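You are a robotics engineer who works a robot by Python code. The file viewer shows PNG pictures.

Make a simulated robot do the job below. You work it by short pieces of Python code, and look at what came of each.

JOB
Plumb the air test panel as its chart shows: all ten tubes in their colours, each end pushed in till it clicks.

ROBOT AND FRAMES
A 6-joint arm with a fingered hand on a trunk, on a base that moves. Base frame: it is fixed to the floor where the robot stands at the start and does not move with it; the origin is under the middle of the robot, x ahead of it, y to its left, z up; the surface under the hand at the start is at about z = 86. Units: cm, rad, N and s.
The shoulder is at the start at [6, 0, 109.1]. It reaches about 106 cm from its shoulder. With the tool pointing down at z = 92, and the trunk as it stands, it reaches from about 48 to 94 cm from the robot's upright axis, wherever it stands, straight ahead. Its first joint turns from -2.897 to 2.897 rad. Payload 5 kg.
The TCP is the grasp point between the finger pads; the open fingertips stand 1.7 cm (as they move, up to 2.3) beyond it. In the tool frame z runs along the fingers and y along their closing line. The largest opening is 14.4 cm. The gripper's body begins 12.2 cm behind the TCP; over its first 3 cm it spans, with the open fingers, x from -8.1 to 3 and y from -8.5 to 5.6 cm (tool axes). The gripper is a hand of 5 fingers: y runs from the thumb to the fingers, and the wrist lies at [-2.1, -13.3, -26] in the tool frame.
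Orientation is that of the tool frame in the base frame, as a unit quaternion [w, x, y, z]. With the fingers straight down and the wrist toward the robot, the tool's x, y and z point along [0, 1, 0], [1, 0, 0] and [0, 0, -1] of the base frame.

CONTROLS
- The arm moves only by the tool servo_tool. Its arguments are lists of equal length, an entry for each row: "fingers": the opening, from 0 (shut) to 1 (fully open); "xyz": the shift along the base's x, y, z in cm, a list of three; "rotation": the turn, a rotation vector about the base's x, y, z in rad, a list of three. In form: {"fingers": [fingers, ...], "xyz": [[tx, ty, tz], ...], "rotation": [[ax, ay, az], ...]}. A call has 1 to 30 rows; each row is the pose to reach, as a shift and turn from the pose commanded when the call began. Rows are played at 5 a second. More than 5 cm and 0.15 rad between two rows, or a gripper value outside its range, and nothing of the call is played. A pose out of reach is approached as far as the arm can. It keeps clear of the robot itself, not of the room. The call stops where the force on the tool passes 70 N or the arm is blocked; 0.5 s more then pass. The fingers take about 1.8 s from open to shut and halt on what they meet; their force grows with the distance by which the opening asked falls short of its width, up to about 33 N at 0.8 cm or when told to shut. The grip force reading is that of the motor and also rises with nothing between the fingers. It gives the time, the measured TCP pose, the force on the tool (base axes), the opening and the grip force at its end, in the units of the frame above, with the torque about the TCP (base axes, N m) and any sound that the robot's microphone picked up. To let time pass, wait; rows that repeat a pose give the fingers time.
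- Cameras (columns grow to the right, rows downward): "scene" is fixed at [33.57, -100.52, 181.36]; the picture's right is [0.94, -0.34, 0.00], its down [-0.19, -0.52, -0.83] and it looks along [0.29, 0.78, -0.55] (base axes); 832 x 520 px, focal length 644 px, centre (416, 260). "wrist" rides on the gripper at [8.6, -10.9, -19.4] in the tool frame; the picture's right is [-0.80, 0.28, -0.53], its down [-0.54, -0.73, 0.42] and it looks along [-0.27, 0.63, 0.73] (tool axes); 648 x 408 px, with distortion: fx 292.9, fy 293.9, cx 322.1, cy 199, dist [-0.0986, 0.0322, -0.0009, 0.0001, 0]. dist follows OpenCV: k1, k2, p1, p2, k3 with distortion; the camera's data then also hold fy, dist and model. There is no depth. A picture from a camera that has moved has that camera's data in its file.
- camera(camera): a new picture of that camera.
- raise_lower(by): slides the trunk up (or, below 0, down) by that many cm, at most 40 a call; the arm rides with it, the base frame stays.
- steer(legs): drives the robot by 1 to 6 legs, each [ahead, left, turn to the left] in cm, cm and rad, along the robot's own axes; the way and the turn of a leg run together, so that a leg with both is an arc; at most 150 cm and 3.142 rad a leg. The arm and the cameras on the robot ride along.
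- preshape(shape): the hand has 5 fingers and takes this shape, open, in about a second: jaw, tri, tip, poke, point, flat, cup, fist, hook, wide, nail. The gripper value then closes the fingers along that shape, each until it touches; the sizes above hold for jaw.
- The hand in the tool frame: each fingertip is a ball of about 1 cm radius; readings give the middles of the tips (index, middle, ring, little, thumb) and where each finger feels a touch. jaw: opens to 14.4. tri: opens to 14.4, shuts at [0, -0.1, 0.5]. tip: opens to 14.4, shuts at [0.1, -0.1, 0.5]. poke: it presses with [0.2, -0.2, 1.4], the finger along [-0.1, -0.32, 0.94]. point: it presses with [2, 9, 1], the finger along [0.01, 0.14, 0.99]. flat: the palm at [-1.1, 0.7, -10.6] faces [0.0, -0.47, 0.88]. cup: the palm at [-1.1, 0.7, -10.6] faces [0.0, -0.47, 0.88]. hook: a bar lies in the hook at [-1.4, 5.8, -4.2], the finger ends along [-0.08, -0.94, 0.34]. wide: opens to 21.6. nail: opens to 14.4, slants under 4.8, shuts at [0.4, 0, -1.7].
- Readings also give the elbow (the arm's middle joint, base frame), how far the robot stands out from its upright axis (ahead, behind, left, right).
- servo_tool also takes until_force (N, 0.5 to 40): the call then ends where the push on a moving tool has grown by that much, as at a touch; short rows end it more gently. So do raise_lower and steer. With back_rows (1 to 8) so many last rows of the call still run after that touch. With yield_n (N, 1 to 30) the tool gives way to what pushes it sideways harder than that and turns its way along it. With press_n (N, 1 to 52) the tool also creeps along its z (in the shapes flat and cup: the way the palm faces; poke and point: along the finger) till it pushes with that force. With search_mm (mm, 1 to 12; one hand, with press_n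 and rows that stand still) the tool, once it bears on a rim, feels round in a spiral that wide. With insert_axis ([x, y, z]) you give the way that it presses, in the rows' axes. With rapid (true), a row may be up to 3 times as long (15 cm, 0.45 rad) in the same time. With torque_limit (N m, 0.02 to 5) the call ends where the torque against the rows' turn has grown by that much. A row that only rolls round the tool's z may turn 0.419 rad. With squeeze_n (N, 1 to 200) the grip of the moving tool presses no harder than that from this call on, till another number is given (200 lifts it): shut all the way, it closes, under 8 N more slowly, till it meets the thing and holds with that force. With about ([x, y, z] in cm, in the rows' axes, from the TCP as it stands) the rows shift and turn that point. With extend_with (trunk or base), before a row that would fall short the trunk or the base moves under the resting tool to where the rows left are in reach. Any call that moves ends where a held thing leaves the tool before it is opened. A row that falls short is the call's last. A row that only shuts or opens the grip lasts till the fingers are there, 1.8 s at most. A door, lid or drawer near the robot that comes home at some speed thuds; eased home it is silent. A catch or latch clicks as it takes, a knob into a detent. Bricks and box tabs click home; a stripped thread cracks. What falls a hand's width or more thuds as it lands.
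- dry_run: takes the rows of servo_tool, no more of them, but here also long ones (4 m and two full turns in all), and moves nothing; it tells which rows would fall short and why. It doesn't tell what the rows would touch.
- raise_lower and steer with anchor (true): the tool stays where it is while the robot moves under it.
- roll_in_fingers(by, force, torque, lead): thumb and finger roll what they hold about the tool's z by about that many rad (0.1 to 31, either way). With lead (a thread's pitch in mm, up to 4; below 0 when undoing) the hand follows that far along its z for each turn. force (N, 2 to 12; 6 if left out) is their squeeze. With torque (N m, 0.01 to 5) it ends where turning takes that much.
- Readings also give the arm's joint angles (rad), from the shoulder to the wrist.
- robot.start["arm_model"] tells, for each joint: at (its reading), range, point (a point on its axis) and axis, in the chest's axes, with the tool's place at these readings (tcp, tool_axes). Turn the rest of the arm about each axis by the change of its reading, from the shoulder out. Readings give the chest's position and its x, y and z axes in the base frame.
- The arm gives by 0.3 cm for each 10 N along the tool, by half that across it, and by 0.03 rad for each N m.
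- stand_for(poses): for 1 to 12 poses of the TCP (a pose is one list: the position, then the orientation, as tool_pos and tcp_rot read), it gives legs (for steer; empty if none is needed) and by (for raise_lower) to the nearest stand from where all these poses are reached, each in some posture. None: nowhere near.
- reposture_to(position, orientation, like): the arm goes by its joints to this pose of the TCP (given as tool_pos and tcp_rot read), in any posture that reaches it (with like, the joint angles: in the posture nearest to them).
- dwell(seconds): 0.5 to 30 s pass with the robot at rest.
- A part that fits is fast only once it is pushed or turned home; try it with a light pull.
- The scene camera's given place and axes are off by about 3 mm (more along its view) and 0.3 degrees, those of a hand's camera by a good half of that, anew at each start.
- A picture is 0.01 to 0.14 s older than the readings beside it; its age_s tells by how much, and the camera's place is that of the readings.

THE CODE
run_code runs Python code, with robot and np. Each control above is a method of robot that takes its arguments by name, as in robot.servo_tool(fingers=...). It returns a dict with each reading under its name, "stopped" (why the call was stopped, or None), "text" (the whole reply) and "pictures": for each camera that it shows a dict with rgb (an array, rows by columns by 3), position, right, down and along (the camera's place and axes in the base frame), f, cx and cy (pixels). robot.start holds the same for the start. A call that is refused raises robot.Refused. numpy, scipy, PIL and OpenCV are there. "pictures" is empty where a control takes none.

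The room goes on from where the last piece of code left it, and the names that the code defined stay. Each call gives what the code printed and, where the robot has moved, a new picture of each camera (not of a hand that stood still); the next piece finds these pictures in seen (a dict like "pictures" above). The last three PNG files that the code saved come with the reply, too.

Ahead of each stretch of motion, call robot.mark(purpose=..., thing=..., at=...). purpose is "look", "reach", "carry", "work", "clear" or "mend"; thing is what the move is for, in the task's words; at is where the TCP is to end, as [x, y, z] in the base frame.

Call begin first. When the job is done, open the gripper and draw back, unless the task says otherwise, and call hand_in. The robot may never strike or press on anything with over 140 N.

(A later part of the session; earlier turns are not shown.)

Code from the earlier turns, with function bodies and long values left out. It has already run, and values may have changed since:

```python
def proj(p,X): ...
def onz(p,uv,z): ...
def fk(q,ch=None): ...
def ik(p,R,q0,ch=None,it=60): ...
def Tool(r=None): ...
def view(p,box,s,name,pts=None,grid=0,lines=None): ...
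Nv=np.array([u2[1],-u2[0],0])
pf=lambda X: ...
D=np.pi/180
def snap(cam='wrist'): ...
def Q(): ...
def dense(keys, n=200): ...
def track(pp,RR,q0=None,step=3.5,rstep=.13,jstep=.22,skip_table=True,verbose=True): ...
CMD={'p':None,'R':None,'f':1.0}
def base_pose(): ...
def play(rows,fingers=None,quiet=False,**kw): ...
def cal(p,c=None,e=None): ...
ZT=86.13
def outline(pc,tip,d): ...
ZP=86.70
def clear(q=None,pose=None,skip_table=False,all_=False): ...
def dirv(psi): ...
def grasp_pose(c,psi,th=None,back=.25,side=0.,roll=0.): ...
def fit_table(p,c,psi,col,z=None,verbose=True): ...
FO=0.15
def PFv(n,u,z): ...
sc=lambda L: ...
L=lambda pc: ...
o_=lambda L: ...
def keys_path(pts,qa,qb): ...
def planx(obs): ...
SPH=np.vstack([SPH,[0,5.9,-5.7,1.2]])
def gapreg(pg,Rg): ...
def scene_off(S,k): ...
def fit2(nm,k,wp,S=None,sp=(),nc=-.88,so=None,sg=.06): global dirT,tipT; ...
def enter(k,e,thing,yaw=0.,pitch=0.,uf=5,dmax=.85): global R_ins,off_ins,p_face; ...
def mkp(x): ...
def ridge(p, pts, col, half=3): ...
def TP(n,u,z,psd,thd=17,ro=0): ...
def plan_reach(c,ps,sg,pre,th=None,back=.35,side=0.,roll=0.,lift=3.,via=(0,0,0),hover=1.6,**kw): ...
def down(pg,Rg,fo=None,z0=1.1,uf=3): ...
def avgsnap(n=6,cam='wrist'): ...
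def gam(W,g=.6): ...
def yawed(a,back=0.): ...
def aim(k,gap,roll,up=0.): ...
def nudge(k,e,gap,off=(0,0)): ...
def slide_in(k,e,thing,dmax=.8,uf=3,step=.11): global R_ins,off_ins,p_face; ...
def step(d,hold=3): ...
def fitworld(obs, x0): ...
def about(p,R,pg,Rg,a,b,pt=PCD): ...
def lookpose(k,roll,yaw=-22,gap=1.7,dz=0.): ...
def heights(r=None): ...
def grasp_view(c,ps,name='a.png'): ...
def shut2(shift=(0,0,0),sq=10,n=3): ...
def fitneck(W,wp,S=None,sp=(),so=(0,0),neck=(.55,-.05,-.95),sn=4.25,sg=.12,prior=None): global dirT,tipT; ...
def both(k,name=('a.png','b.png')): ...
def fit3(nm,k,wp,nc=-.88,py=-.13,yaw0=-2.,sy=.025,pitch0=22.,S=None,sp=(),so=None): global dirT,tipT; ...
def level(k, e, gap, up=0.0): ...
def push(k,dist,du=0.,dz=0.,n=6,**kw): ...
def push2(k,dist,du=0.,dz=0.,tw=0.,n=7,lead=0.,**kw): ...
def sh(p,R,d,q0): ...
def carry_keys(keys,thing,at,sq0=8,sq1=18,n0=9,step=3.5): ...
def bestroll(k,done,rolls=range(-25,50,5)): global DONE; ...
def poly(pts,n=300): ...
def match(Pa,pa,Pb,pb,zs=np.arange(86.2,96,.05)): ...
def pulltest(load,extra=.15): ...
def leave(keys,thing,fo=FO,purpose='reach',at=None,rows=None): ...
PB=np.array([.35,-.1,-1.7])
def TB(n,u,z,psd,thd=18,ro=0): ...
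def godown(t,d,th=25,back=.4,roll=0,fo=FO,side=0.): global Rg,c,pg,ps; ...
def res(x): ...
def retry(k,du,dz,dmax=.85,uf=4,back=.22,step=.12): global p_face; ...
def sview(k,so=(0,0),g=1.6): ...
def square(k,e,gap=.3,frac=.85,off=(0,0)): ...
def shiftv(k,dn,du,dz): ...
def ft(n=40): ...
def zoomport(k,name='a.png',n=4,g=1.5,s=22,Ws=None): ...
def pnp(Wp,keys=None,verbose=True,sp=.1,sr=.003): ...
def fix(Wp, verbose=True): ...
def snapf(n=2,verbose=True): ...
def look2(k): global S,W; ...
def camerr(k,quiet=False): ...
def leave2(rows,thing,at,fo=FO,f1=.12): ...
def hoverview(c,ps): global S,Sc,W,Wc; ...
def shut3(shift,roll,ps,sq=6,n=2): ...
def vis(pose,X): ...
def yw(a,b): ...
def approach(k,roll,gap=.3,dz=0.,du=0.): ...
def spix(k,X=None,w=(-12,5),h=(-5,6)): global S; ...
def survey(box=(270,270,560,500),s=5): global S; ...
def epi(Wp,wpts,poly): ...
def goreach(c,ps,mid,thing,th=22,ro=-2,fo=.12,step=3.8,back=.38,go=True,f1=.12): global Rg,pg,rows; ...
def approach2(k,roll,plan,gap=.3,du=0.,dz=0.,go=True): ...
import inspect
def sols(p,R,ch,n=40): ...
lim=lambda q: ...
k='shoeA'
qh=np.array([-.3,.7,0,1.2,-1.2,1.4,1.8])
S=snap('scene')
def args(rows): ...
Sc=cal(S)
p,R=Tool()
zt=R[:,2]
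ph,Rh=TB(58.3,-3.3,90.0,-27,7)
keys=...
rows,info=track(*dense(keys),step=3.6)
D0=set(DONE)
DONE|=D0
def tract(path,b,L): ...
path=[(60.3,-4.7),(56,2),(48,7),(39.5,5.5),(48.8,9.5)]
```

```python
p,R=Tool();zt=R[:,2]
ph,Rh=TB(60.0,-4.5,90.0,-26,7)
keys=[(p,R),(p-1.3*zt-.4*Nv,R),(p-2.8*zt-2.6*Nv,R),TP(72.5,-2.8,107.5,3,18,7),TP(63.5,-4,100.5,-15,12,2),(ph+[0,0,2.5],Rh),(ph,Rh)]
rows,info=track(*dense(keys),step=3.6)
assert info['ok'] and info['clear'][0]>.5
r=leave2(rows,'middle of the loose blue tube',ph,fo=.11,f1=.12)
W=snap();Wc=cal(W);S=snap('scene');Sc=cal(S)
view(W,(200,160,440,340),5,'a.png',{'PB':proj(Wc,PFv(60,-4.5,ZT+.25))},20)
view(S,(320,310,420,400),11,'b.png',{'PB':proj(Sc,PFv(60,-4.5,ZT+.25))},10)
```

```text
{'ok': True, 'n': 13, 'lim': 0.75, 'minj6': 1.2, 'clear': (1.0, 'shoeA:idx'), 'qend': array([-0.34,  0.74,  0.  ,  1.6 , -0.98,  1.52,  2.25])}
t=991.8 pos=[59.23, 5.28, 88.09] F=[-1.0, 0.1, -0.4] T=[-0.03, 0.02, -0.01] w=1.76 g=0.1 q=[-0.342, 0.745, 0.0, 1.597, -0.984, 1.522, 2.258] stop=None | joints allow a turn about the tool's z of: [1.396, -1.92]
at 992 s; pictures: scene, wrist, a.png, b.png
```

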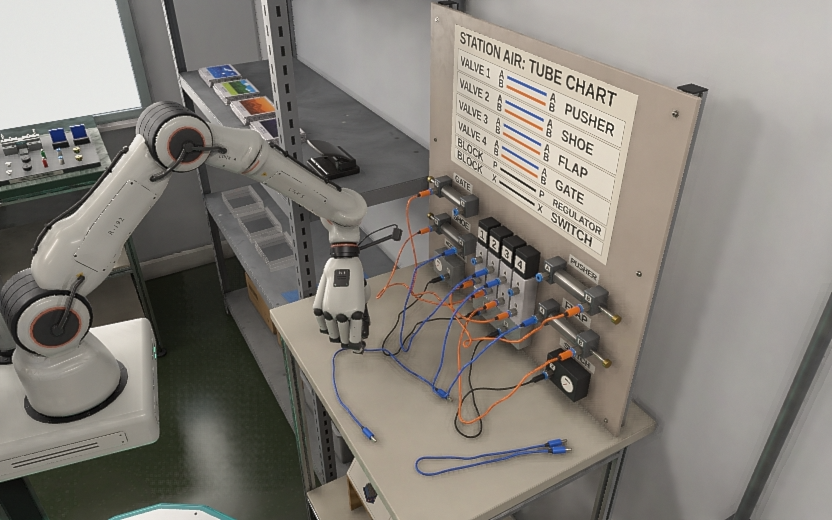

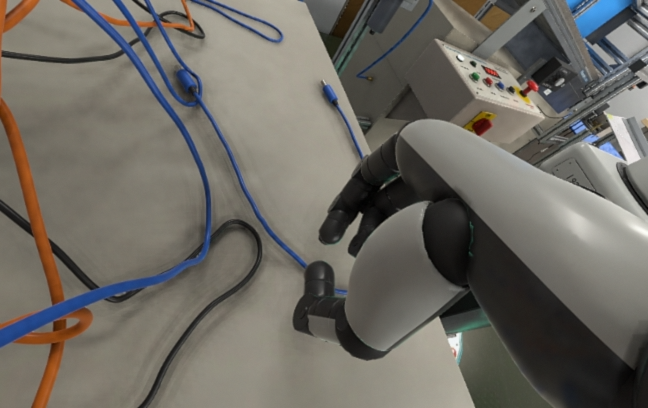

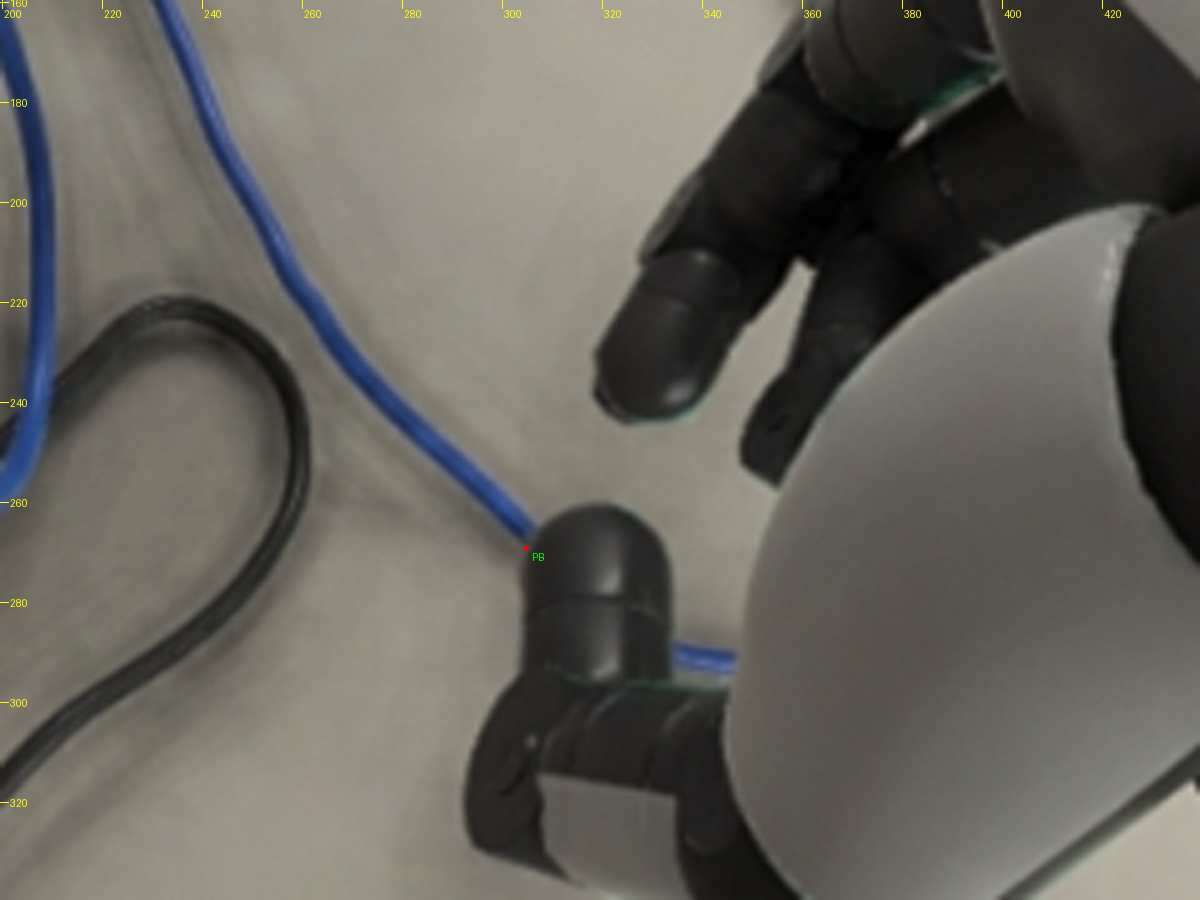

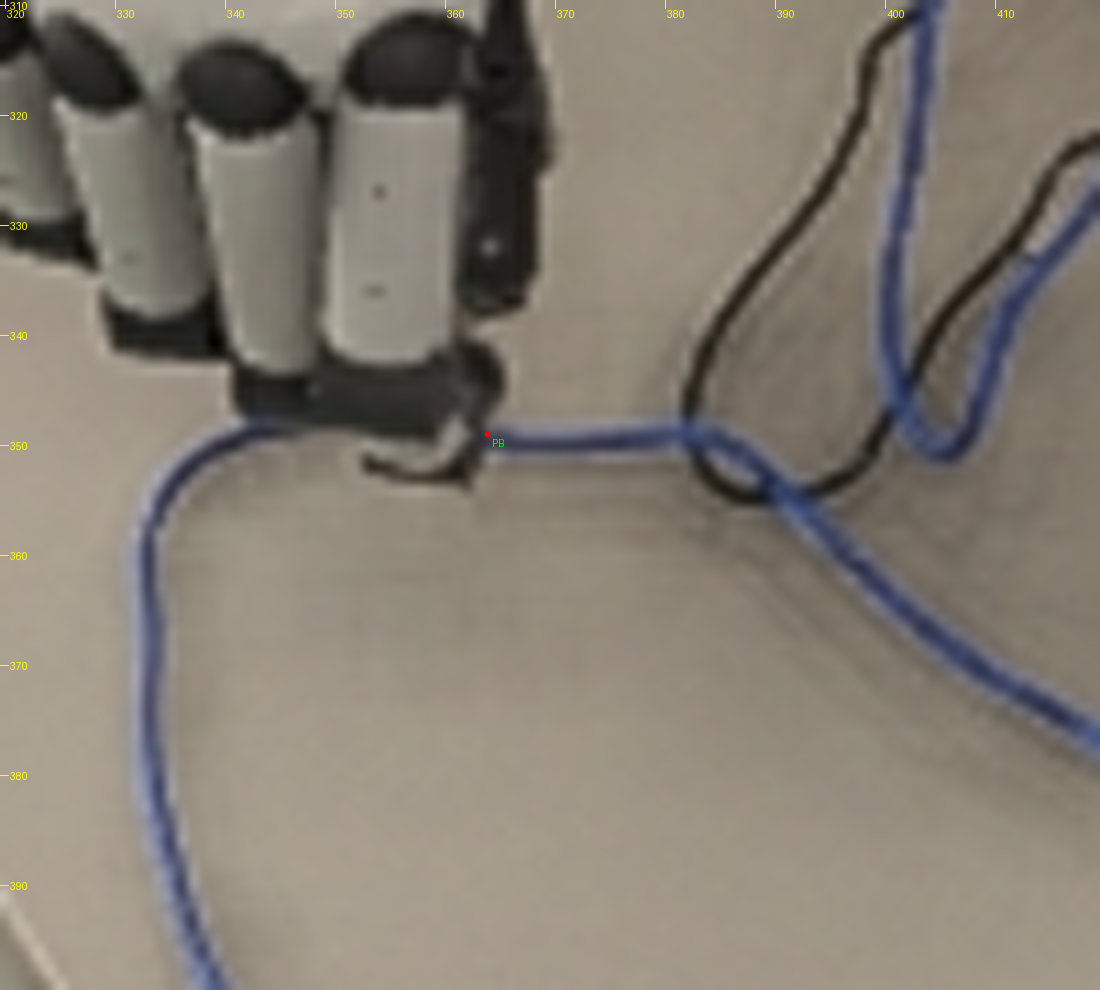

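```python
poly=[(333,358),(336,352),(343,348.6),(351,348),(364,349.8),(372,349.8),(382,348.8),(386,350.5),(390,354),(400,364),(408,370.5),(420,378),(432,385)]
epi(W,[(346,292),(335,290.5),(305,265.5),(292,252),(278,240),(266,226),(256,211),(244,187),(233,162),(215,125),(203,103)],poly)
view(W,(150,45,230,125),12,'a.png',None,10)
```

```text
(346, 292) [56.7 -1.9 86.3] 0.9
(335, 290.5) [57.7 -2.2 86.3] 1.2
(305, 265.5) [59.9 -4.8 86.4] 0.1
(292, 252) [61.  -6.  86.9] 0.2
(278, 240) [62.2 -7.  87.3] 0.3
(266, 226) [63.1 -8.2 87.7] 0.2
(256, 211) [63.6 -9.6 87.6] 0.0
(244, 187) [ 64.1 -12.2  87.2] 0.2
(233, 162) [ 64.6 -14.8  87.1] 0.1
(215, 125) [ 65.7 -18.9  87.2] 0.3
(203, 103) [ 66.6 -21.5  87.3] 0.2
at 992 s; pictures: a.png
```

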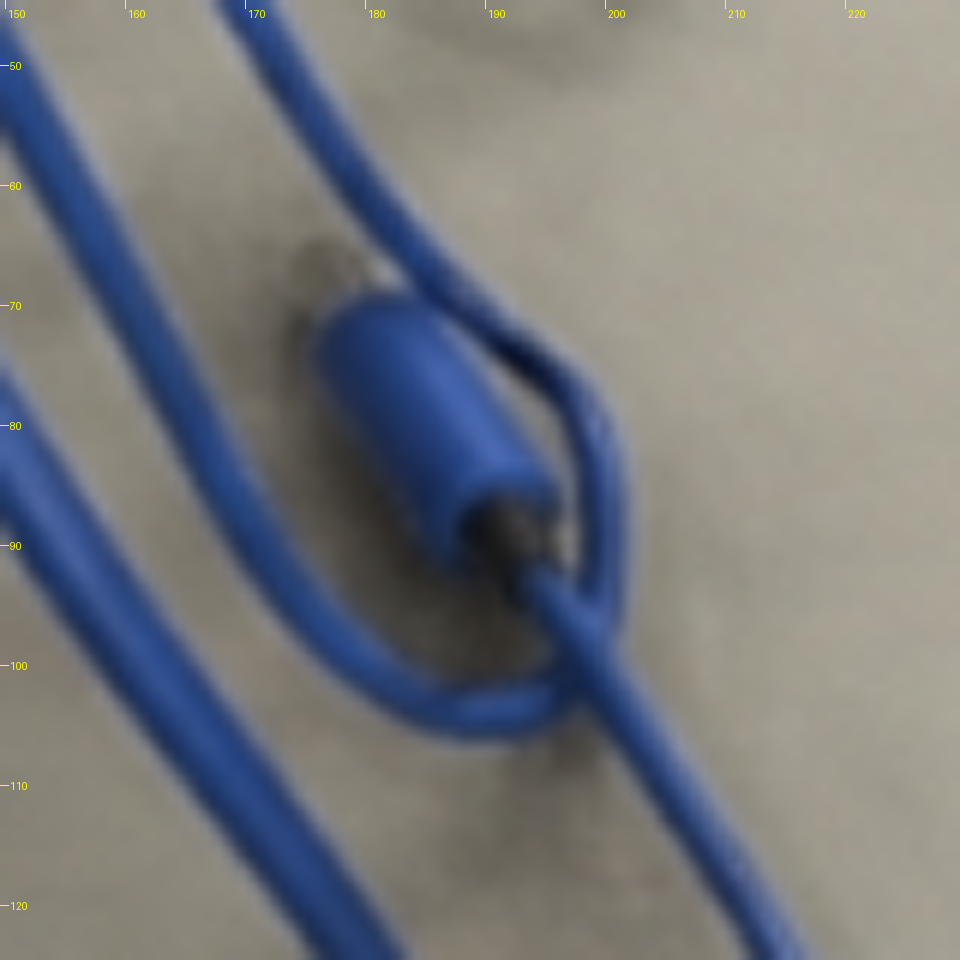

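```python
pg,Rg=TB(59.6,-4.45,87.15,-35,7)
robot.mark(purpose='reach',thing='middle of the loose blue tube',at=pg.tolist())
p,R=base_pose()
rows,info=track(*dense([(p,R),(pg+[0,0,1.5],Rg)]),step=1.2,rstep=.09,verbose=False);play(rows,.11,quiet=True)
r=down(pg,Rg,fo=.11,uf=2.5)
robot.mark(purpose='work',thing='pinch the blue tube',at=Tool()[0].tolist())
r=shut2(sq=12,n=3)
W=snap();view(W,(270,215,380,300),10,'a.png',None,10)
```

```text
t=994.9 pos=[59.01, 5.34, 85.37] F=[0.2, -0.4, 1.0] T=[-0.02, 0.02, -0.01] w=1.69 g=0.0 q=[-0.325, 0.829, 0.0, 1.522, -0.927, 1.567, 2.335] stop=stopped in row 8: the force on the tool changed by as much as was asked; the commanded pose now lies on the row's line, as far along as the tool got | touch: [[0.6, 1.6, -0.5], -, -, -, -] | joints allow a turn about the tool's z of: [1.222, -2.094] | stopped in row 8: the force on the tool changed by as much as was asked; the commanded pose now lies on the row's line, as far along as the tool got
ball heights [0.95, 1.12]
t=997.1 pos=[58.97, 5.35, 85.37] F=[-0.8, 0.5, 3.0] T=[-0.04, 0.0, -0.01] w=0.0 g=12.1 q=[-0.325, 0.831, 0.0, 1.522, -0.927, 1.567, 2.335] stop=None | mean force: [-0.19, -0.37, 3.2] | touch: [[0.37, 0.69, -0.59], -, -, -, [-0.22, -0.31, -0.74]] | joints allow a turn about the tool's z of: [1.222, -2.094]
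[[0.5, 0.7, -1.55], [-1.14, -0.59, -8.06], [-3.44, -0.88, -9.09], [-5.23, -1.0, -9.86], [0.22, -1.11, -1.82]]
at 997 s; pictures: scene, wrist, a.png
```

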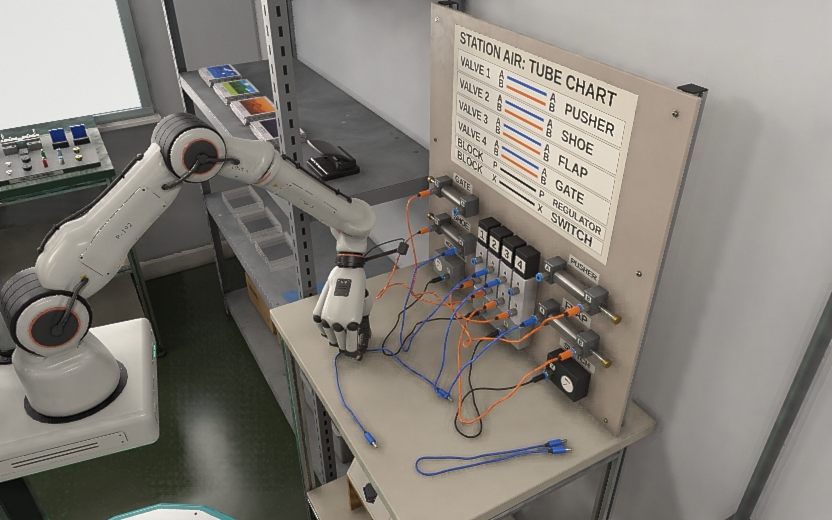

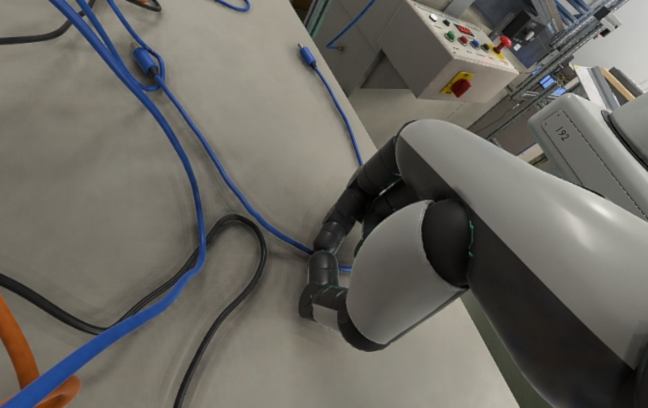

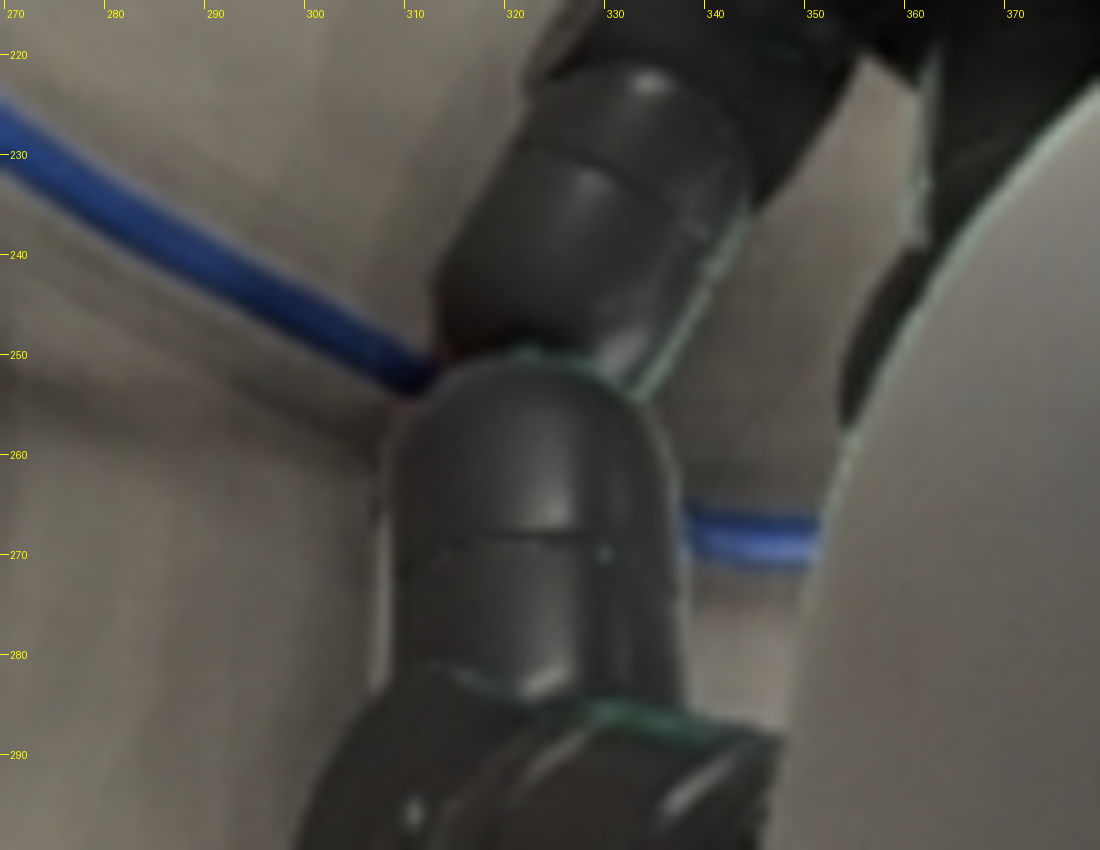

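```python
p,R=Tool()
keys=[(p,R),(p+[0,0,1.2],R),TB(58.5,-3.3,91.5,-30,7),TB(54.5,0,94,-16,7),TB(47,4,95,-2,7),TB(42,4.5,94,3,7)]
rows,info=track(*dense(keys),step=2.4)
assert info['ok'] and info['clear'][0]>.8
robot.mark(purpose='carry',thing='draw the loose blue tube out of the loop',at=keys[-1][0].tolist())
r=play(rows,0.0)
survey(box=(290,290,480,470),s=6)
```

```text
{'ok': True, 'n': 13, 'lim': 0.25, 'minj6': 1.23, 'clear': (1.2, 'table:thb2'), 'qend': array([-0.69,  0.24,  0.  ,  2.31, -1.02,  1.23,  2.39])}
t=1000.8 pos=[40.33, 10.98, 92.15] F=[0.0, -0.6, -0.5] T=[-0.03, 0.02, 0.0] w=0.0 g=5.2 q=[-0.681, 0.239, 0.0, 2.309, -1.016, 1.23, 2.382] stop=None | joints allow a turn about the tool's z of: [1.745, -0.524]
at 1001 s; pictures: scene, wrist, b.png, c.png
```

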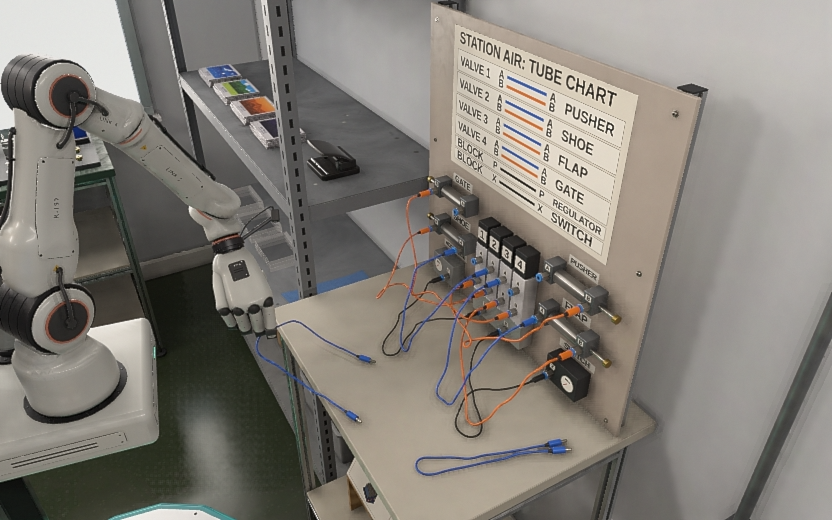

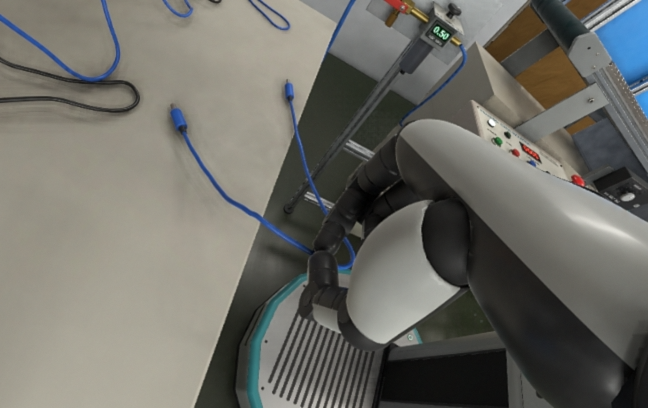

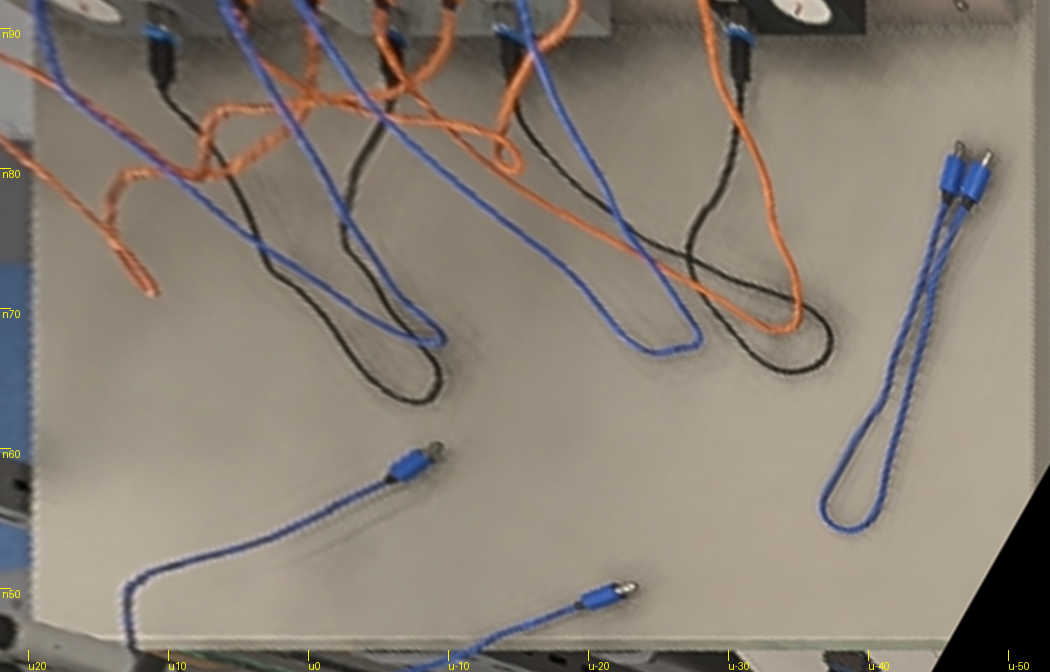

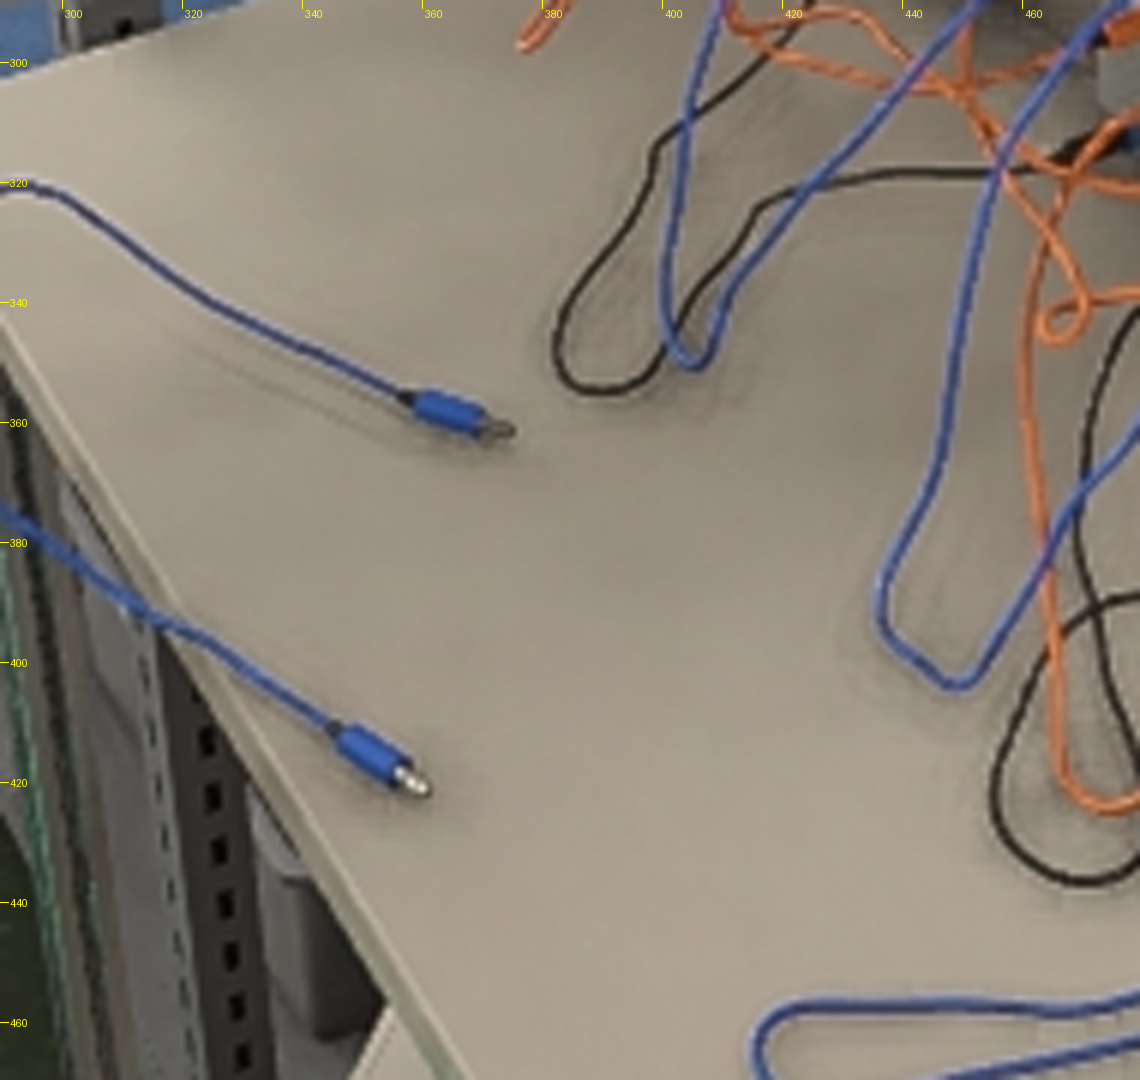

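```python
for x in [(45,8,93,18),(48,10.5,91,35),(51,11.5,87.6,35),(51,11.5,87.6,45),(51,11.5,87.6,55),(51,11.5,93,45),(51,13,87.6,45)]:
    q,e=ik(*TB(*x,7),Q());print(x,q.round(2),round(e,3),clear(q,skip_table=True,all_=True)[:3])
```

```text
(45, 8, 93, 18) [-0.74  0.28  0.    2.29 -1.11  1.12  2.34] 0.0 [(6.1, 'post:cam'), (7.0, 'board:cam'), (7.7, 'table:thb2')]
(48, 10.5, 91, 35) [-0.74  0.32  0.    2.3  -1.26  0.93  2.33] 0.0 [(5.3, 'table:thb2'), (6.1, 'post:cam'), (6.4, 'board:cam')]
(51, 11.5, 87.6, 35) [-0.72  0.47  0.    2.19 -1.3   0.9   2.38] 0.0 [(1.7, 'table:thb2'), (3.1, 'post:cam'), (3.3, 'board:cam')]
(51, 11.5, 87.6, 45) [-0.7   0.43  0.    2.27 -1.44  0.79  2.4 ] 0.0 [(1.7, 'table:thb2'), (5.3, 'post:cam'), (5.5, 'board:cam')]
(51, 11.5, 87.6, 55) [-0.66  0.39  0.    2.33 -1.61  0.68  2.45] 0.0 [(1.7, 'table:thb2'), (7.5, 'post:cam'), (7.7, 'board:cam')]
(51, 11.5, 93, 45) [-0.7   0.29  0.    2.27 -1.31  0.85  2.2 ] 0.0 [(5.3, 'post:cam'), (6.3, 'board:cam'), (7.1, 'table:thb2')]
(51, 13, 87.6, 45) [-0.73  0.44  0.    2.24 -1.41  0.81  2.39] 0.0 [(1.7, 'table:thb2'), (5.3, 'post:cam'), (5.5, 'board:cam')]
at 1001 s; pictures: none, as the robot has not moved
```

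```python
p,R=Tool()
keys=[(p,R),TB(45,8,93,20,7),TB(48.5,11,91,38,7),TB(50.8,12.3,88.6,48,7),TB(51.2,12.6,87.6,50,7)]
rows,info=track(*dense(keys),step=2.2)
assert info['ok'] and info['clear'][0]>.8
robot.mark(purpose='carry',thing='lay the loose blue tube down',at=keys[-1][0].tolist())
r=play(rows,0.0)
survey(box=(270,280,460,460),s=6)
```

```text
{'ok': True, 'n': 9, 'lim': 0.26, 'minj6': 0.75, 'clear': (1.7, 'table:thb2'), 'qend': array([-0.7 ,  0.42,  0.  ,  2.28, -1.49,  0.75,  2.41])}
t=1003.3 pos=[48.36, 20.44, 85.76] F=[0.7, 0.4, -0.4] T=[-0.01, 0.04, -0.03] w=0.0 g=5.6 q=[-0.7, 0.421, 0.0, 2.283, -1.499, 0.745, 2.412] stop=None | joints allow a turn about the tool's z of: [2.618, -0.698]
at 1003 s; pictures: scene, wrist, b.png, c.png
```

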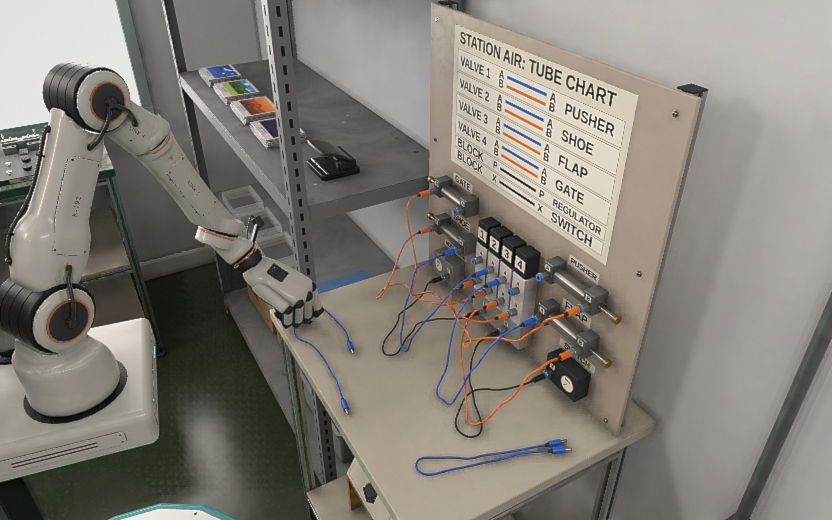

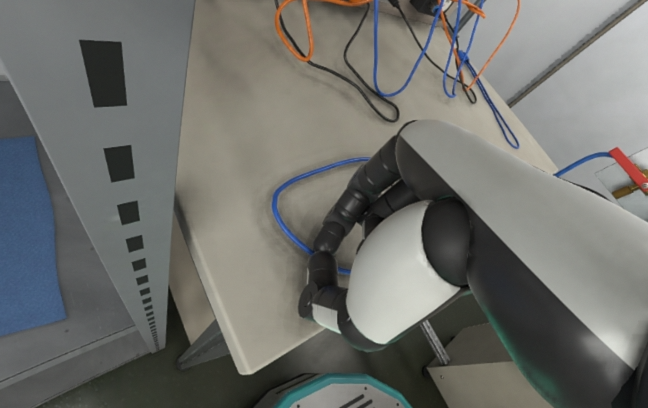

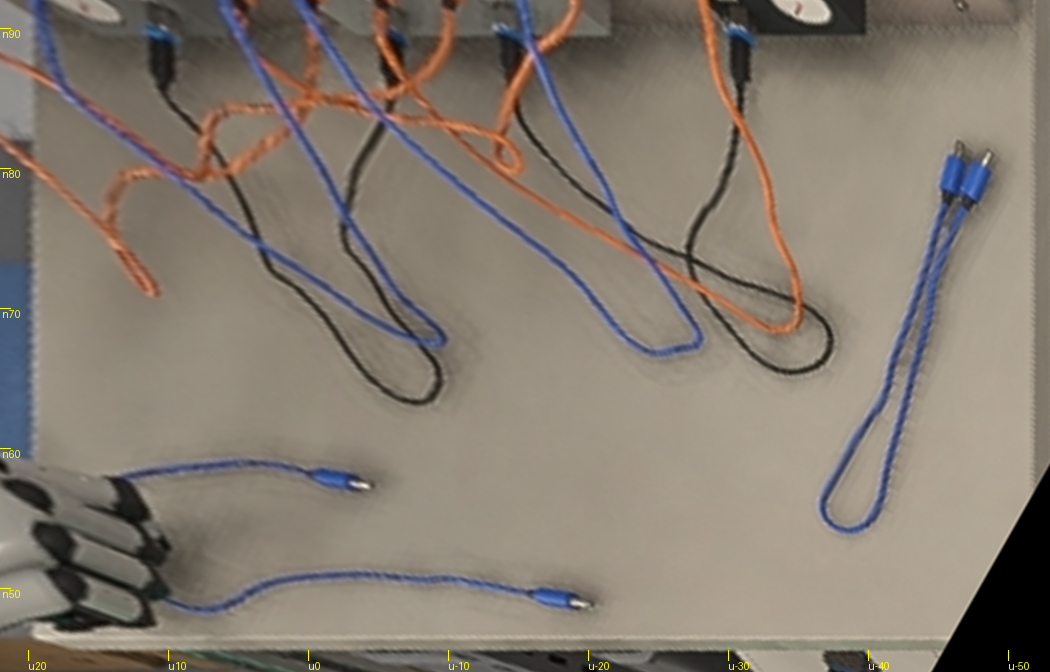

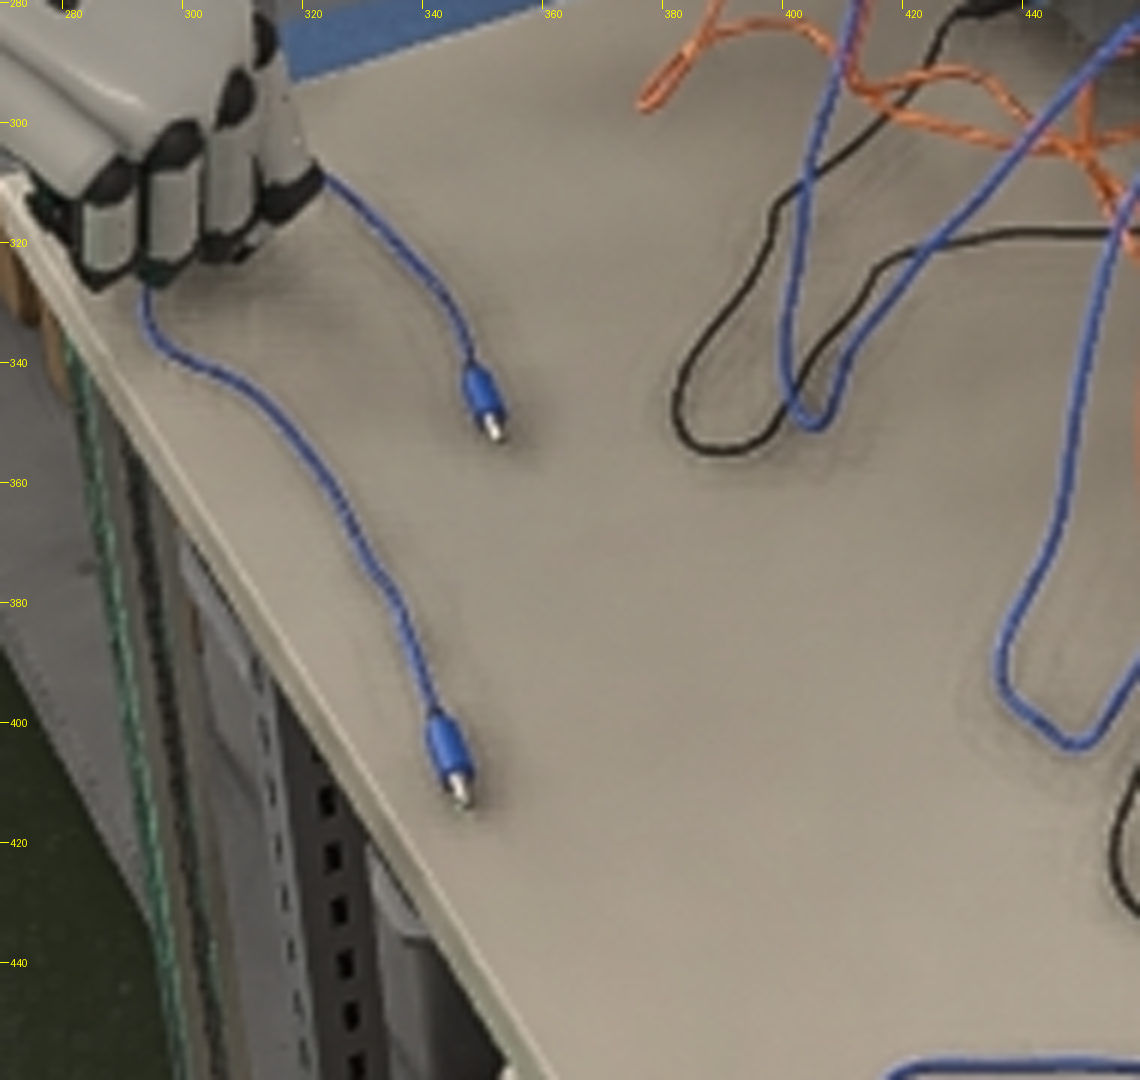

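```python
cS,psS=fit_table(S,PFv(57.5,-1.7,ZP),-91*D,'blue');cL,psL=fit_table(S,PFv(49.2,-17.5,ZP),-91*D,'blue')
qh2=np.array([-.2,1.0,0,1.2,-.5,1.9,2.6])
for c_,ps_ in ((cS,psS),(cL,psL),(cS,-70*D),(cS,-55*D)):
    pg,Rg=grasp_pose(c_,ps_,22*D,back=.4,roll=-2*D);q,e=ik(pg,Rg,qh2)
    print(q.round(2),round(e,3),clear(q,skip_table=True,all_=True),'wrist',pf(pg+Rg@SPH[13,:3]).round(0),'cam',pf(pg+Rg@SPH[14,:3]).round(0),'j5',pf(fk(q)[2][4]).round(0))
    print('  +5',ik(pg+[0,0,5],Rg,q)[0].round(2),round(ik(pg+[0,0,5],Rg,q)[1],3))
```

```text
plug [57.28  7.53 86.7 ] nuz [57.73 -2.   86.7 ] psi -88.8 corr 0.925
plug [51.5  -9.33 86.7 ] nuz [ 49.26 -17.68  86.7 ] psi -89.4 corr 0.918
[-0.29  1.09  0.    1.09 -0.85  2.13  2.83] 0.0 [(1.1, 'table:thb2'), (4.0, 'gateB:wrist'), (4.9, 'shoeB:wrist'), (7.7, 'shoeA:wrist')] wrist [ 73.   8. 109.] cam [ 69.  -4. 107.] j5 [ 73.   8. 109.]
  +5 [-0.29  1.01  0.    1.11 -0.91  2.22  2.77] 0.0
[-0.05  0.87  0.    1.52 -0.84  1.79  2.88] 0.0 [(1.1, 'table:thb2'), (12.6, '2A:wrist'), (13.5, 'shoeA:wrist'), (13.9, '1B:wrist')] wrist [ 65.  -8. 109.] cam [ 61. -20. 107.] j5 [ 65.  -8. 109.]
  +5 [-0.05  0.78  0.    1.54 -0.88  1.88  2.81] 0.0
[-0.37  1.    0.    1.27 -0.92  1.94  2.76] 0.0 [(1.1, 'table:thb2'), (4.8, 'board:wrist'), (7.7, 'gateB:wrist'), (7.8, 'post:fa4')] wrist [ 69.  12. 109.] cam [ 69.  -0. 107.] j5 [ 69.  12. 109.]
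  +5 [-0.37  0.91  0.    1.29 -0.97  2.03  2.69] 0.0
[-0.42  0.91  0.    1.44 -0.97  1.76  2.73] 0.0 [(1.1, 'table:thb2'), (2.3, 'board:wrist'), (3.5, 'post:wrist'), (12.1, 'gateB:wrist')] wrist [ 65.  15. 109.] cam [ 68.   3. 107.] j5 [ 65.  15. 109.]
  +5 [-0.42  0.82  0.    1.45 -1.01  1.85  2.66] 0.0
at 1003 s; pictures: none, as the robot has not moved
```

```python
c,ps=cS,psS
p,R=Tool();pg,Rg=grasp_pose(c,ps+4*D,22*D,back=.38,roll=-1.5*D)
keys=[(p,R),(p+[0,0,1.5],R),TB(51,11,92,44,8),TB(51,4,95,15,12),TP(52.5,-3,95.5,-28,17),TP(55.5,-4,93.5,-64,21,-1),(pg+[0,0,3.6],Rg),(pg+[0,0,2.2],Rg)]
rows,info=track(*dense(keys),step=3.5,rstep=.14)
q=Q();cl=[]
for a,b in rows: q=ik(a,b,q)[0];cl.append([x for x in clear(q,skip_table=True,all_=True) if 'table' not in x[1]][0])
print(cl)
assert info['ok'] and min(cl)[0]>2
robot.mark(purpose='clear',thing='middle of the blue tube',at=rows[1][0].tolist());CMD['p']=None
r=play([(p,R)]*3+rows[:2],[.03,.07,.11,.12,.12],quiet=True)
robot.mark(purpose='reach',thing='blue tube end for valve 1 A',at=pg.tolist())
r=play(rows[2:],.12);hoverview(c,ps)
```

```text
{'ok': True, 'n': 21, 'lim': 0.2, 'minj6': 0.75, 'clear': (1.6, 'table:thb2'), 'qend': array([-0.31,  1.03,  0.  ,  1.15, -0.88,  2.11,  2.8 ])}
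[(6.1, 'post:cam'), (5.4, 'post:cam'), (4.5, 'post:cam'), (4.2, 'post:cam'), (4.8, 'post:cam'), (6.2, 'post:cam'), (8.0, 'post:cam'), (7.8, 'post:wrist'), (6.9, 'post:wrist'), (6.0, 'post:wrist'), (5.1, 'post:wrist'), (4.4, 'post:wrist'), (4.2, 'post:wrist'), (4.5, 'post:wrist'), (5.1, 'post:wrist'), (6.3, 'post:wrist'), (8.0, 'post:wrist'), (7.8, 'gateB:wrist'), (5.2, 'gateB:wrist'), (4.1, 'gateB:wrist'), (4.1, 'gateB:wrist')]
t=1010.2 pos=[56.88, 7.67, 87.77] F=[-0.4, -0.1, -0.4] T=[0.04, 0.01, -0.04] w=1.64 g=0.0 q=[-0.311, 1.021, 0.0, 1.162, -0.88, 2.103, 2.808] stop=None | joints allow a turn about the tool's z of: [0.175, -3.491]
at 1010 s; pictures: scene, wrist, a.png, b.png
```

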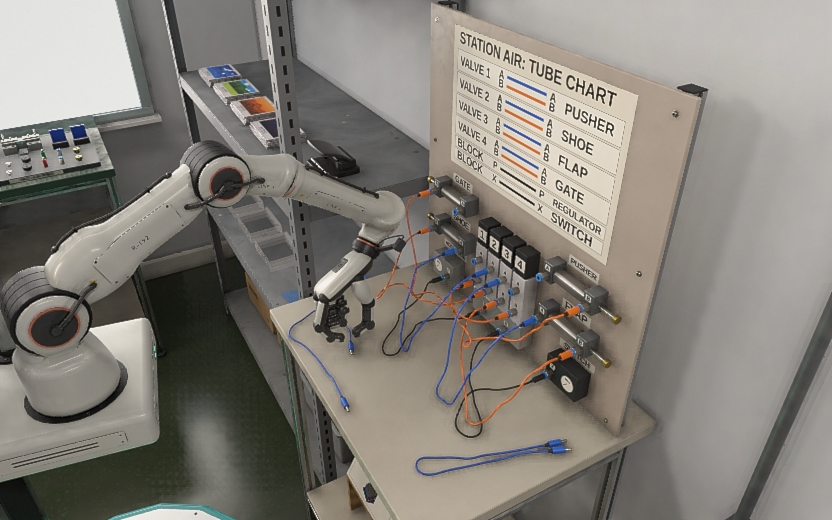

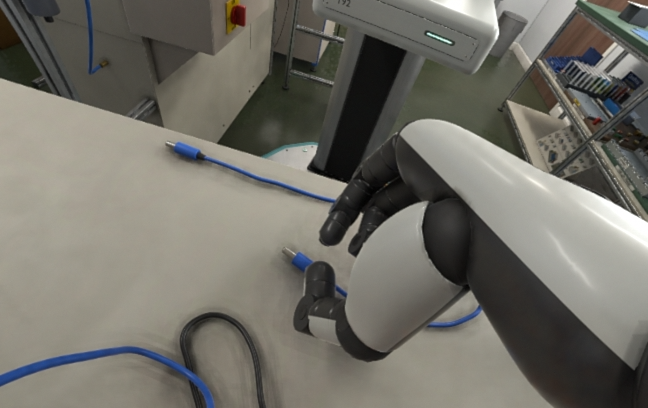

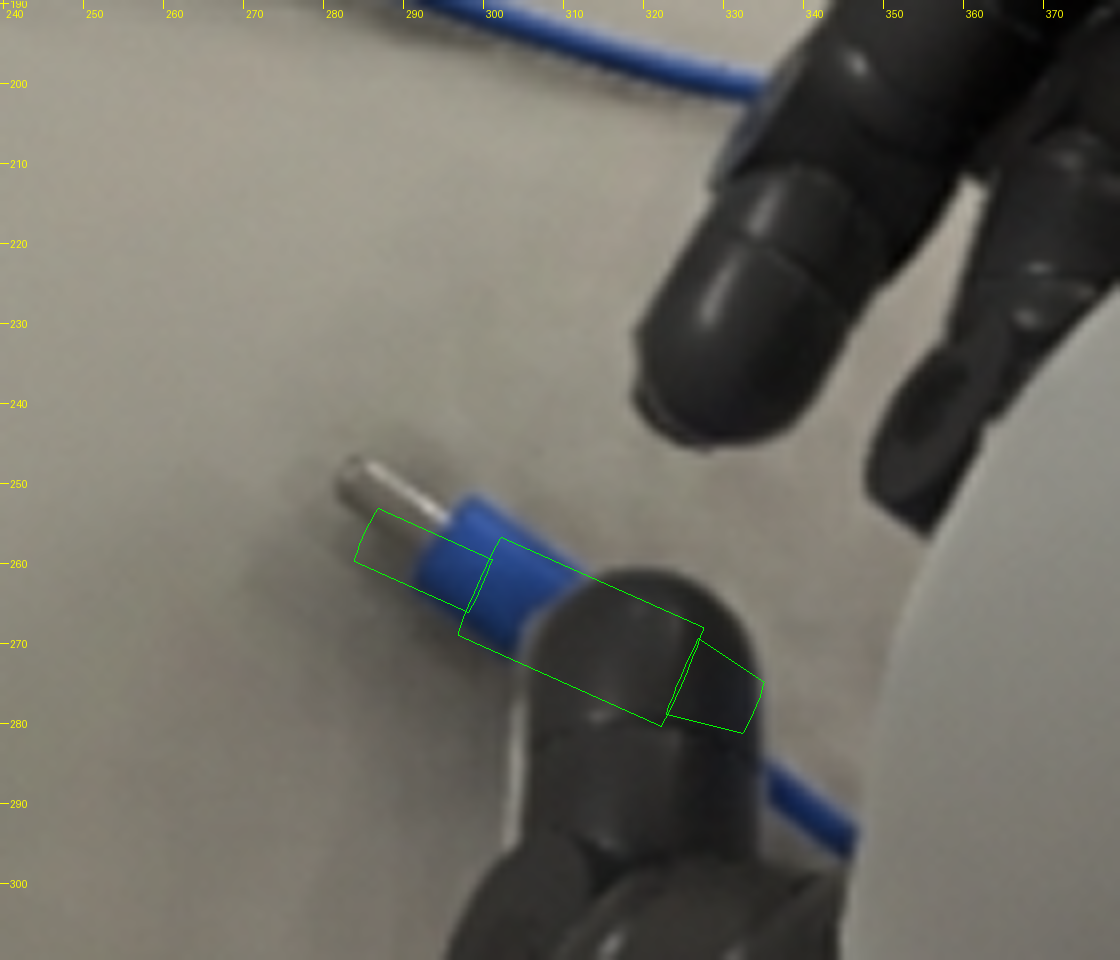

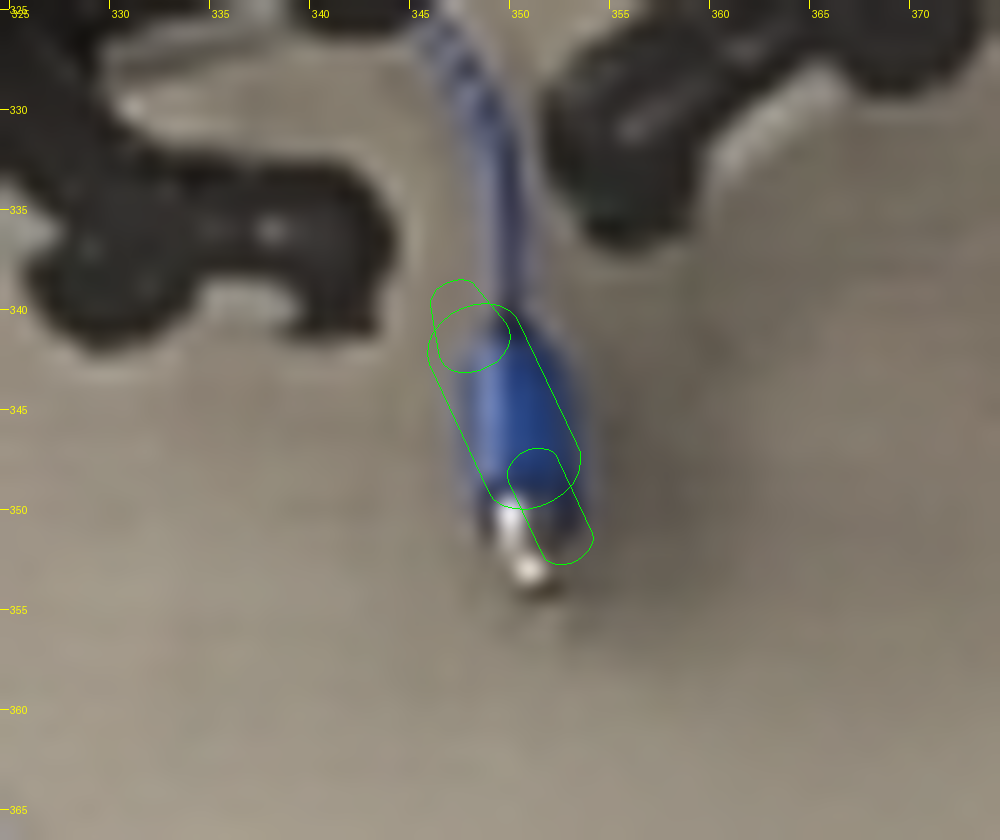

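```python
t,d=fitworld([(Wc,0,(283,249.3),.5),(Wc,1.3,(295.3,257.6),.6),(Wc,5.1,(335.7,287),1.5),(Sc,0,(351.2,353.3),.5),(Sc,1.3,(350.7,350),.5),(Sc,3.6,(350.1,343),.7)],[*(c+2.45*dirv(ps)),ps,0])
view(W,(240,190,380,310),8,'a.png',None,10,outline(Wc,t,d))
cc=t-2.45*d
for psd,ro in ((np.degrees(np.arctan2(d[1],d[0])),-2),(-97,-1),(-93,-1),(-93,1)):
    pg,Rg=grasp_pose(np.r_[cc[:2],ZP],psd*D,22*D,back=.4,roll=ro*D);q,e=ik(pg,Rg,Q())
    print(round(psd),q.round(2),round(e,3),clear(q,skip_table=True,all_=True),'wrist',pf(pg+Rg@SPH[13,:3]).round(1),'cam',pf(pg+Rg@SPH[14,:3]).round(0))
view(S,(330,170,480,360),5,'b.png',None,10)
```

```text
tip [56.81 -4.8  86.73] centre [57.66 -2.5  86.67] psi,pitch down [-100.7   -1.3] res [ 0.3 -0.2  0.3  0.8 -1.9 -1.5  0.1  0.3  0.1 -0.7 -0.2  0.1]
-101 [-0.23  1.13  0.    1.02 -0.79  2.19  2.92] 0.0 [(1.1, 'table:thb2'), (4.1, 'gateB:wrist'), (4.4, 'shoeA:wrist'), (5.0, 'shoeB:wrist')] wrist [ 74.7   3.9 108.5] cam [ 68.  -7. 107.]
-97 [-0.25  1.1   0.    1.07 -0.79  2.13  2.92] 0.0 [(1.2, 'table:thb2'), (4.1, 'gateB:wrist'), (5.2, 'shoeB:wrist'), (5.7, 'shoeA:wrist')] wrist [ 73.9   5.1 108.8] cam [ 68.  -6. 107.]
-93 [-0.27  1.08  0.    1.1  -0.81  2.11  2.89] 0.0 [(1.2, 'table:thb2'), (4.1, 'gateB:wrist'), (5.2, 'shoeB:wrist'), (6.7, 'shoeA:wrist')] wrist [ 73.3   6.2 108.8] cam [ 69.  -5. 107.]
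-93 [-0.27  1.05  0.    1.15 -0.78  2.04  2.95] 0.0 [(1.4, 'table:thb2'), (4.6, 'gateB:wrist'), (6.0, 'shoeB:wrist'), (7.5, 'shoeA:wrist')] wrist [ 72.5   6.4 109.2] cam [ 68.  -5. 107.]
at 1010 s; pictures: a.png, b.png
```

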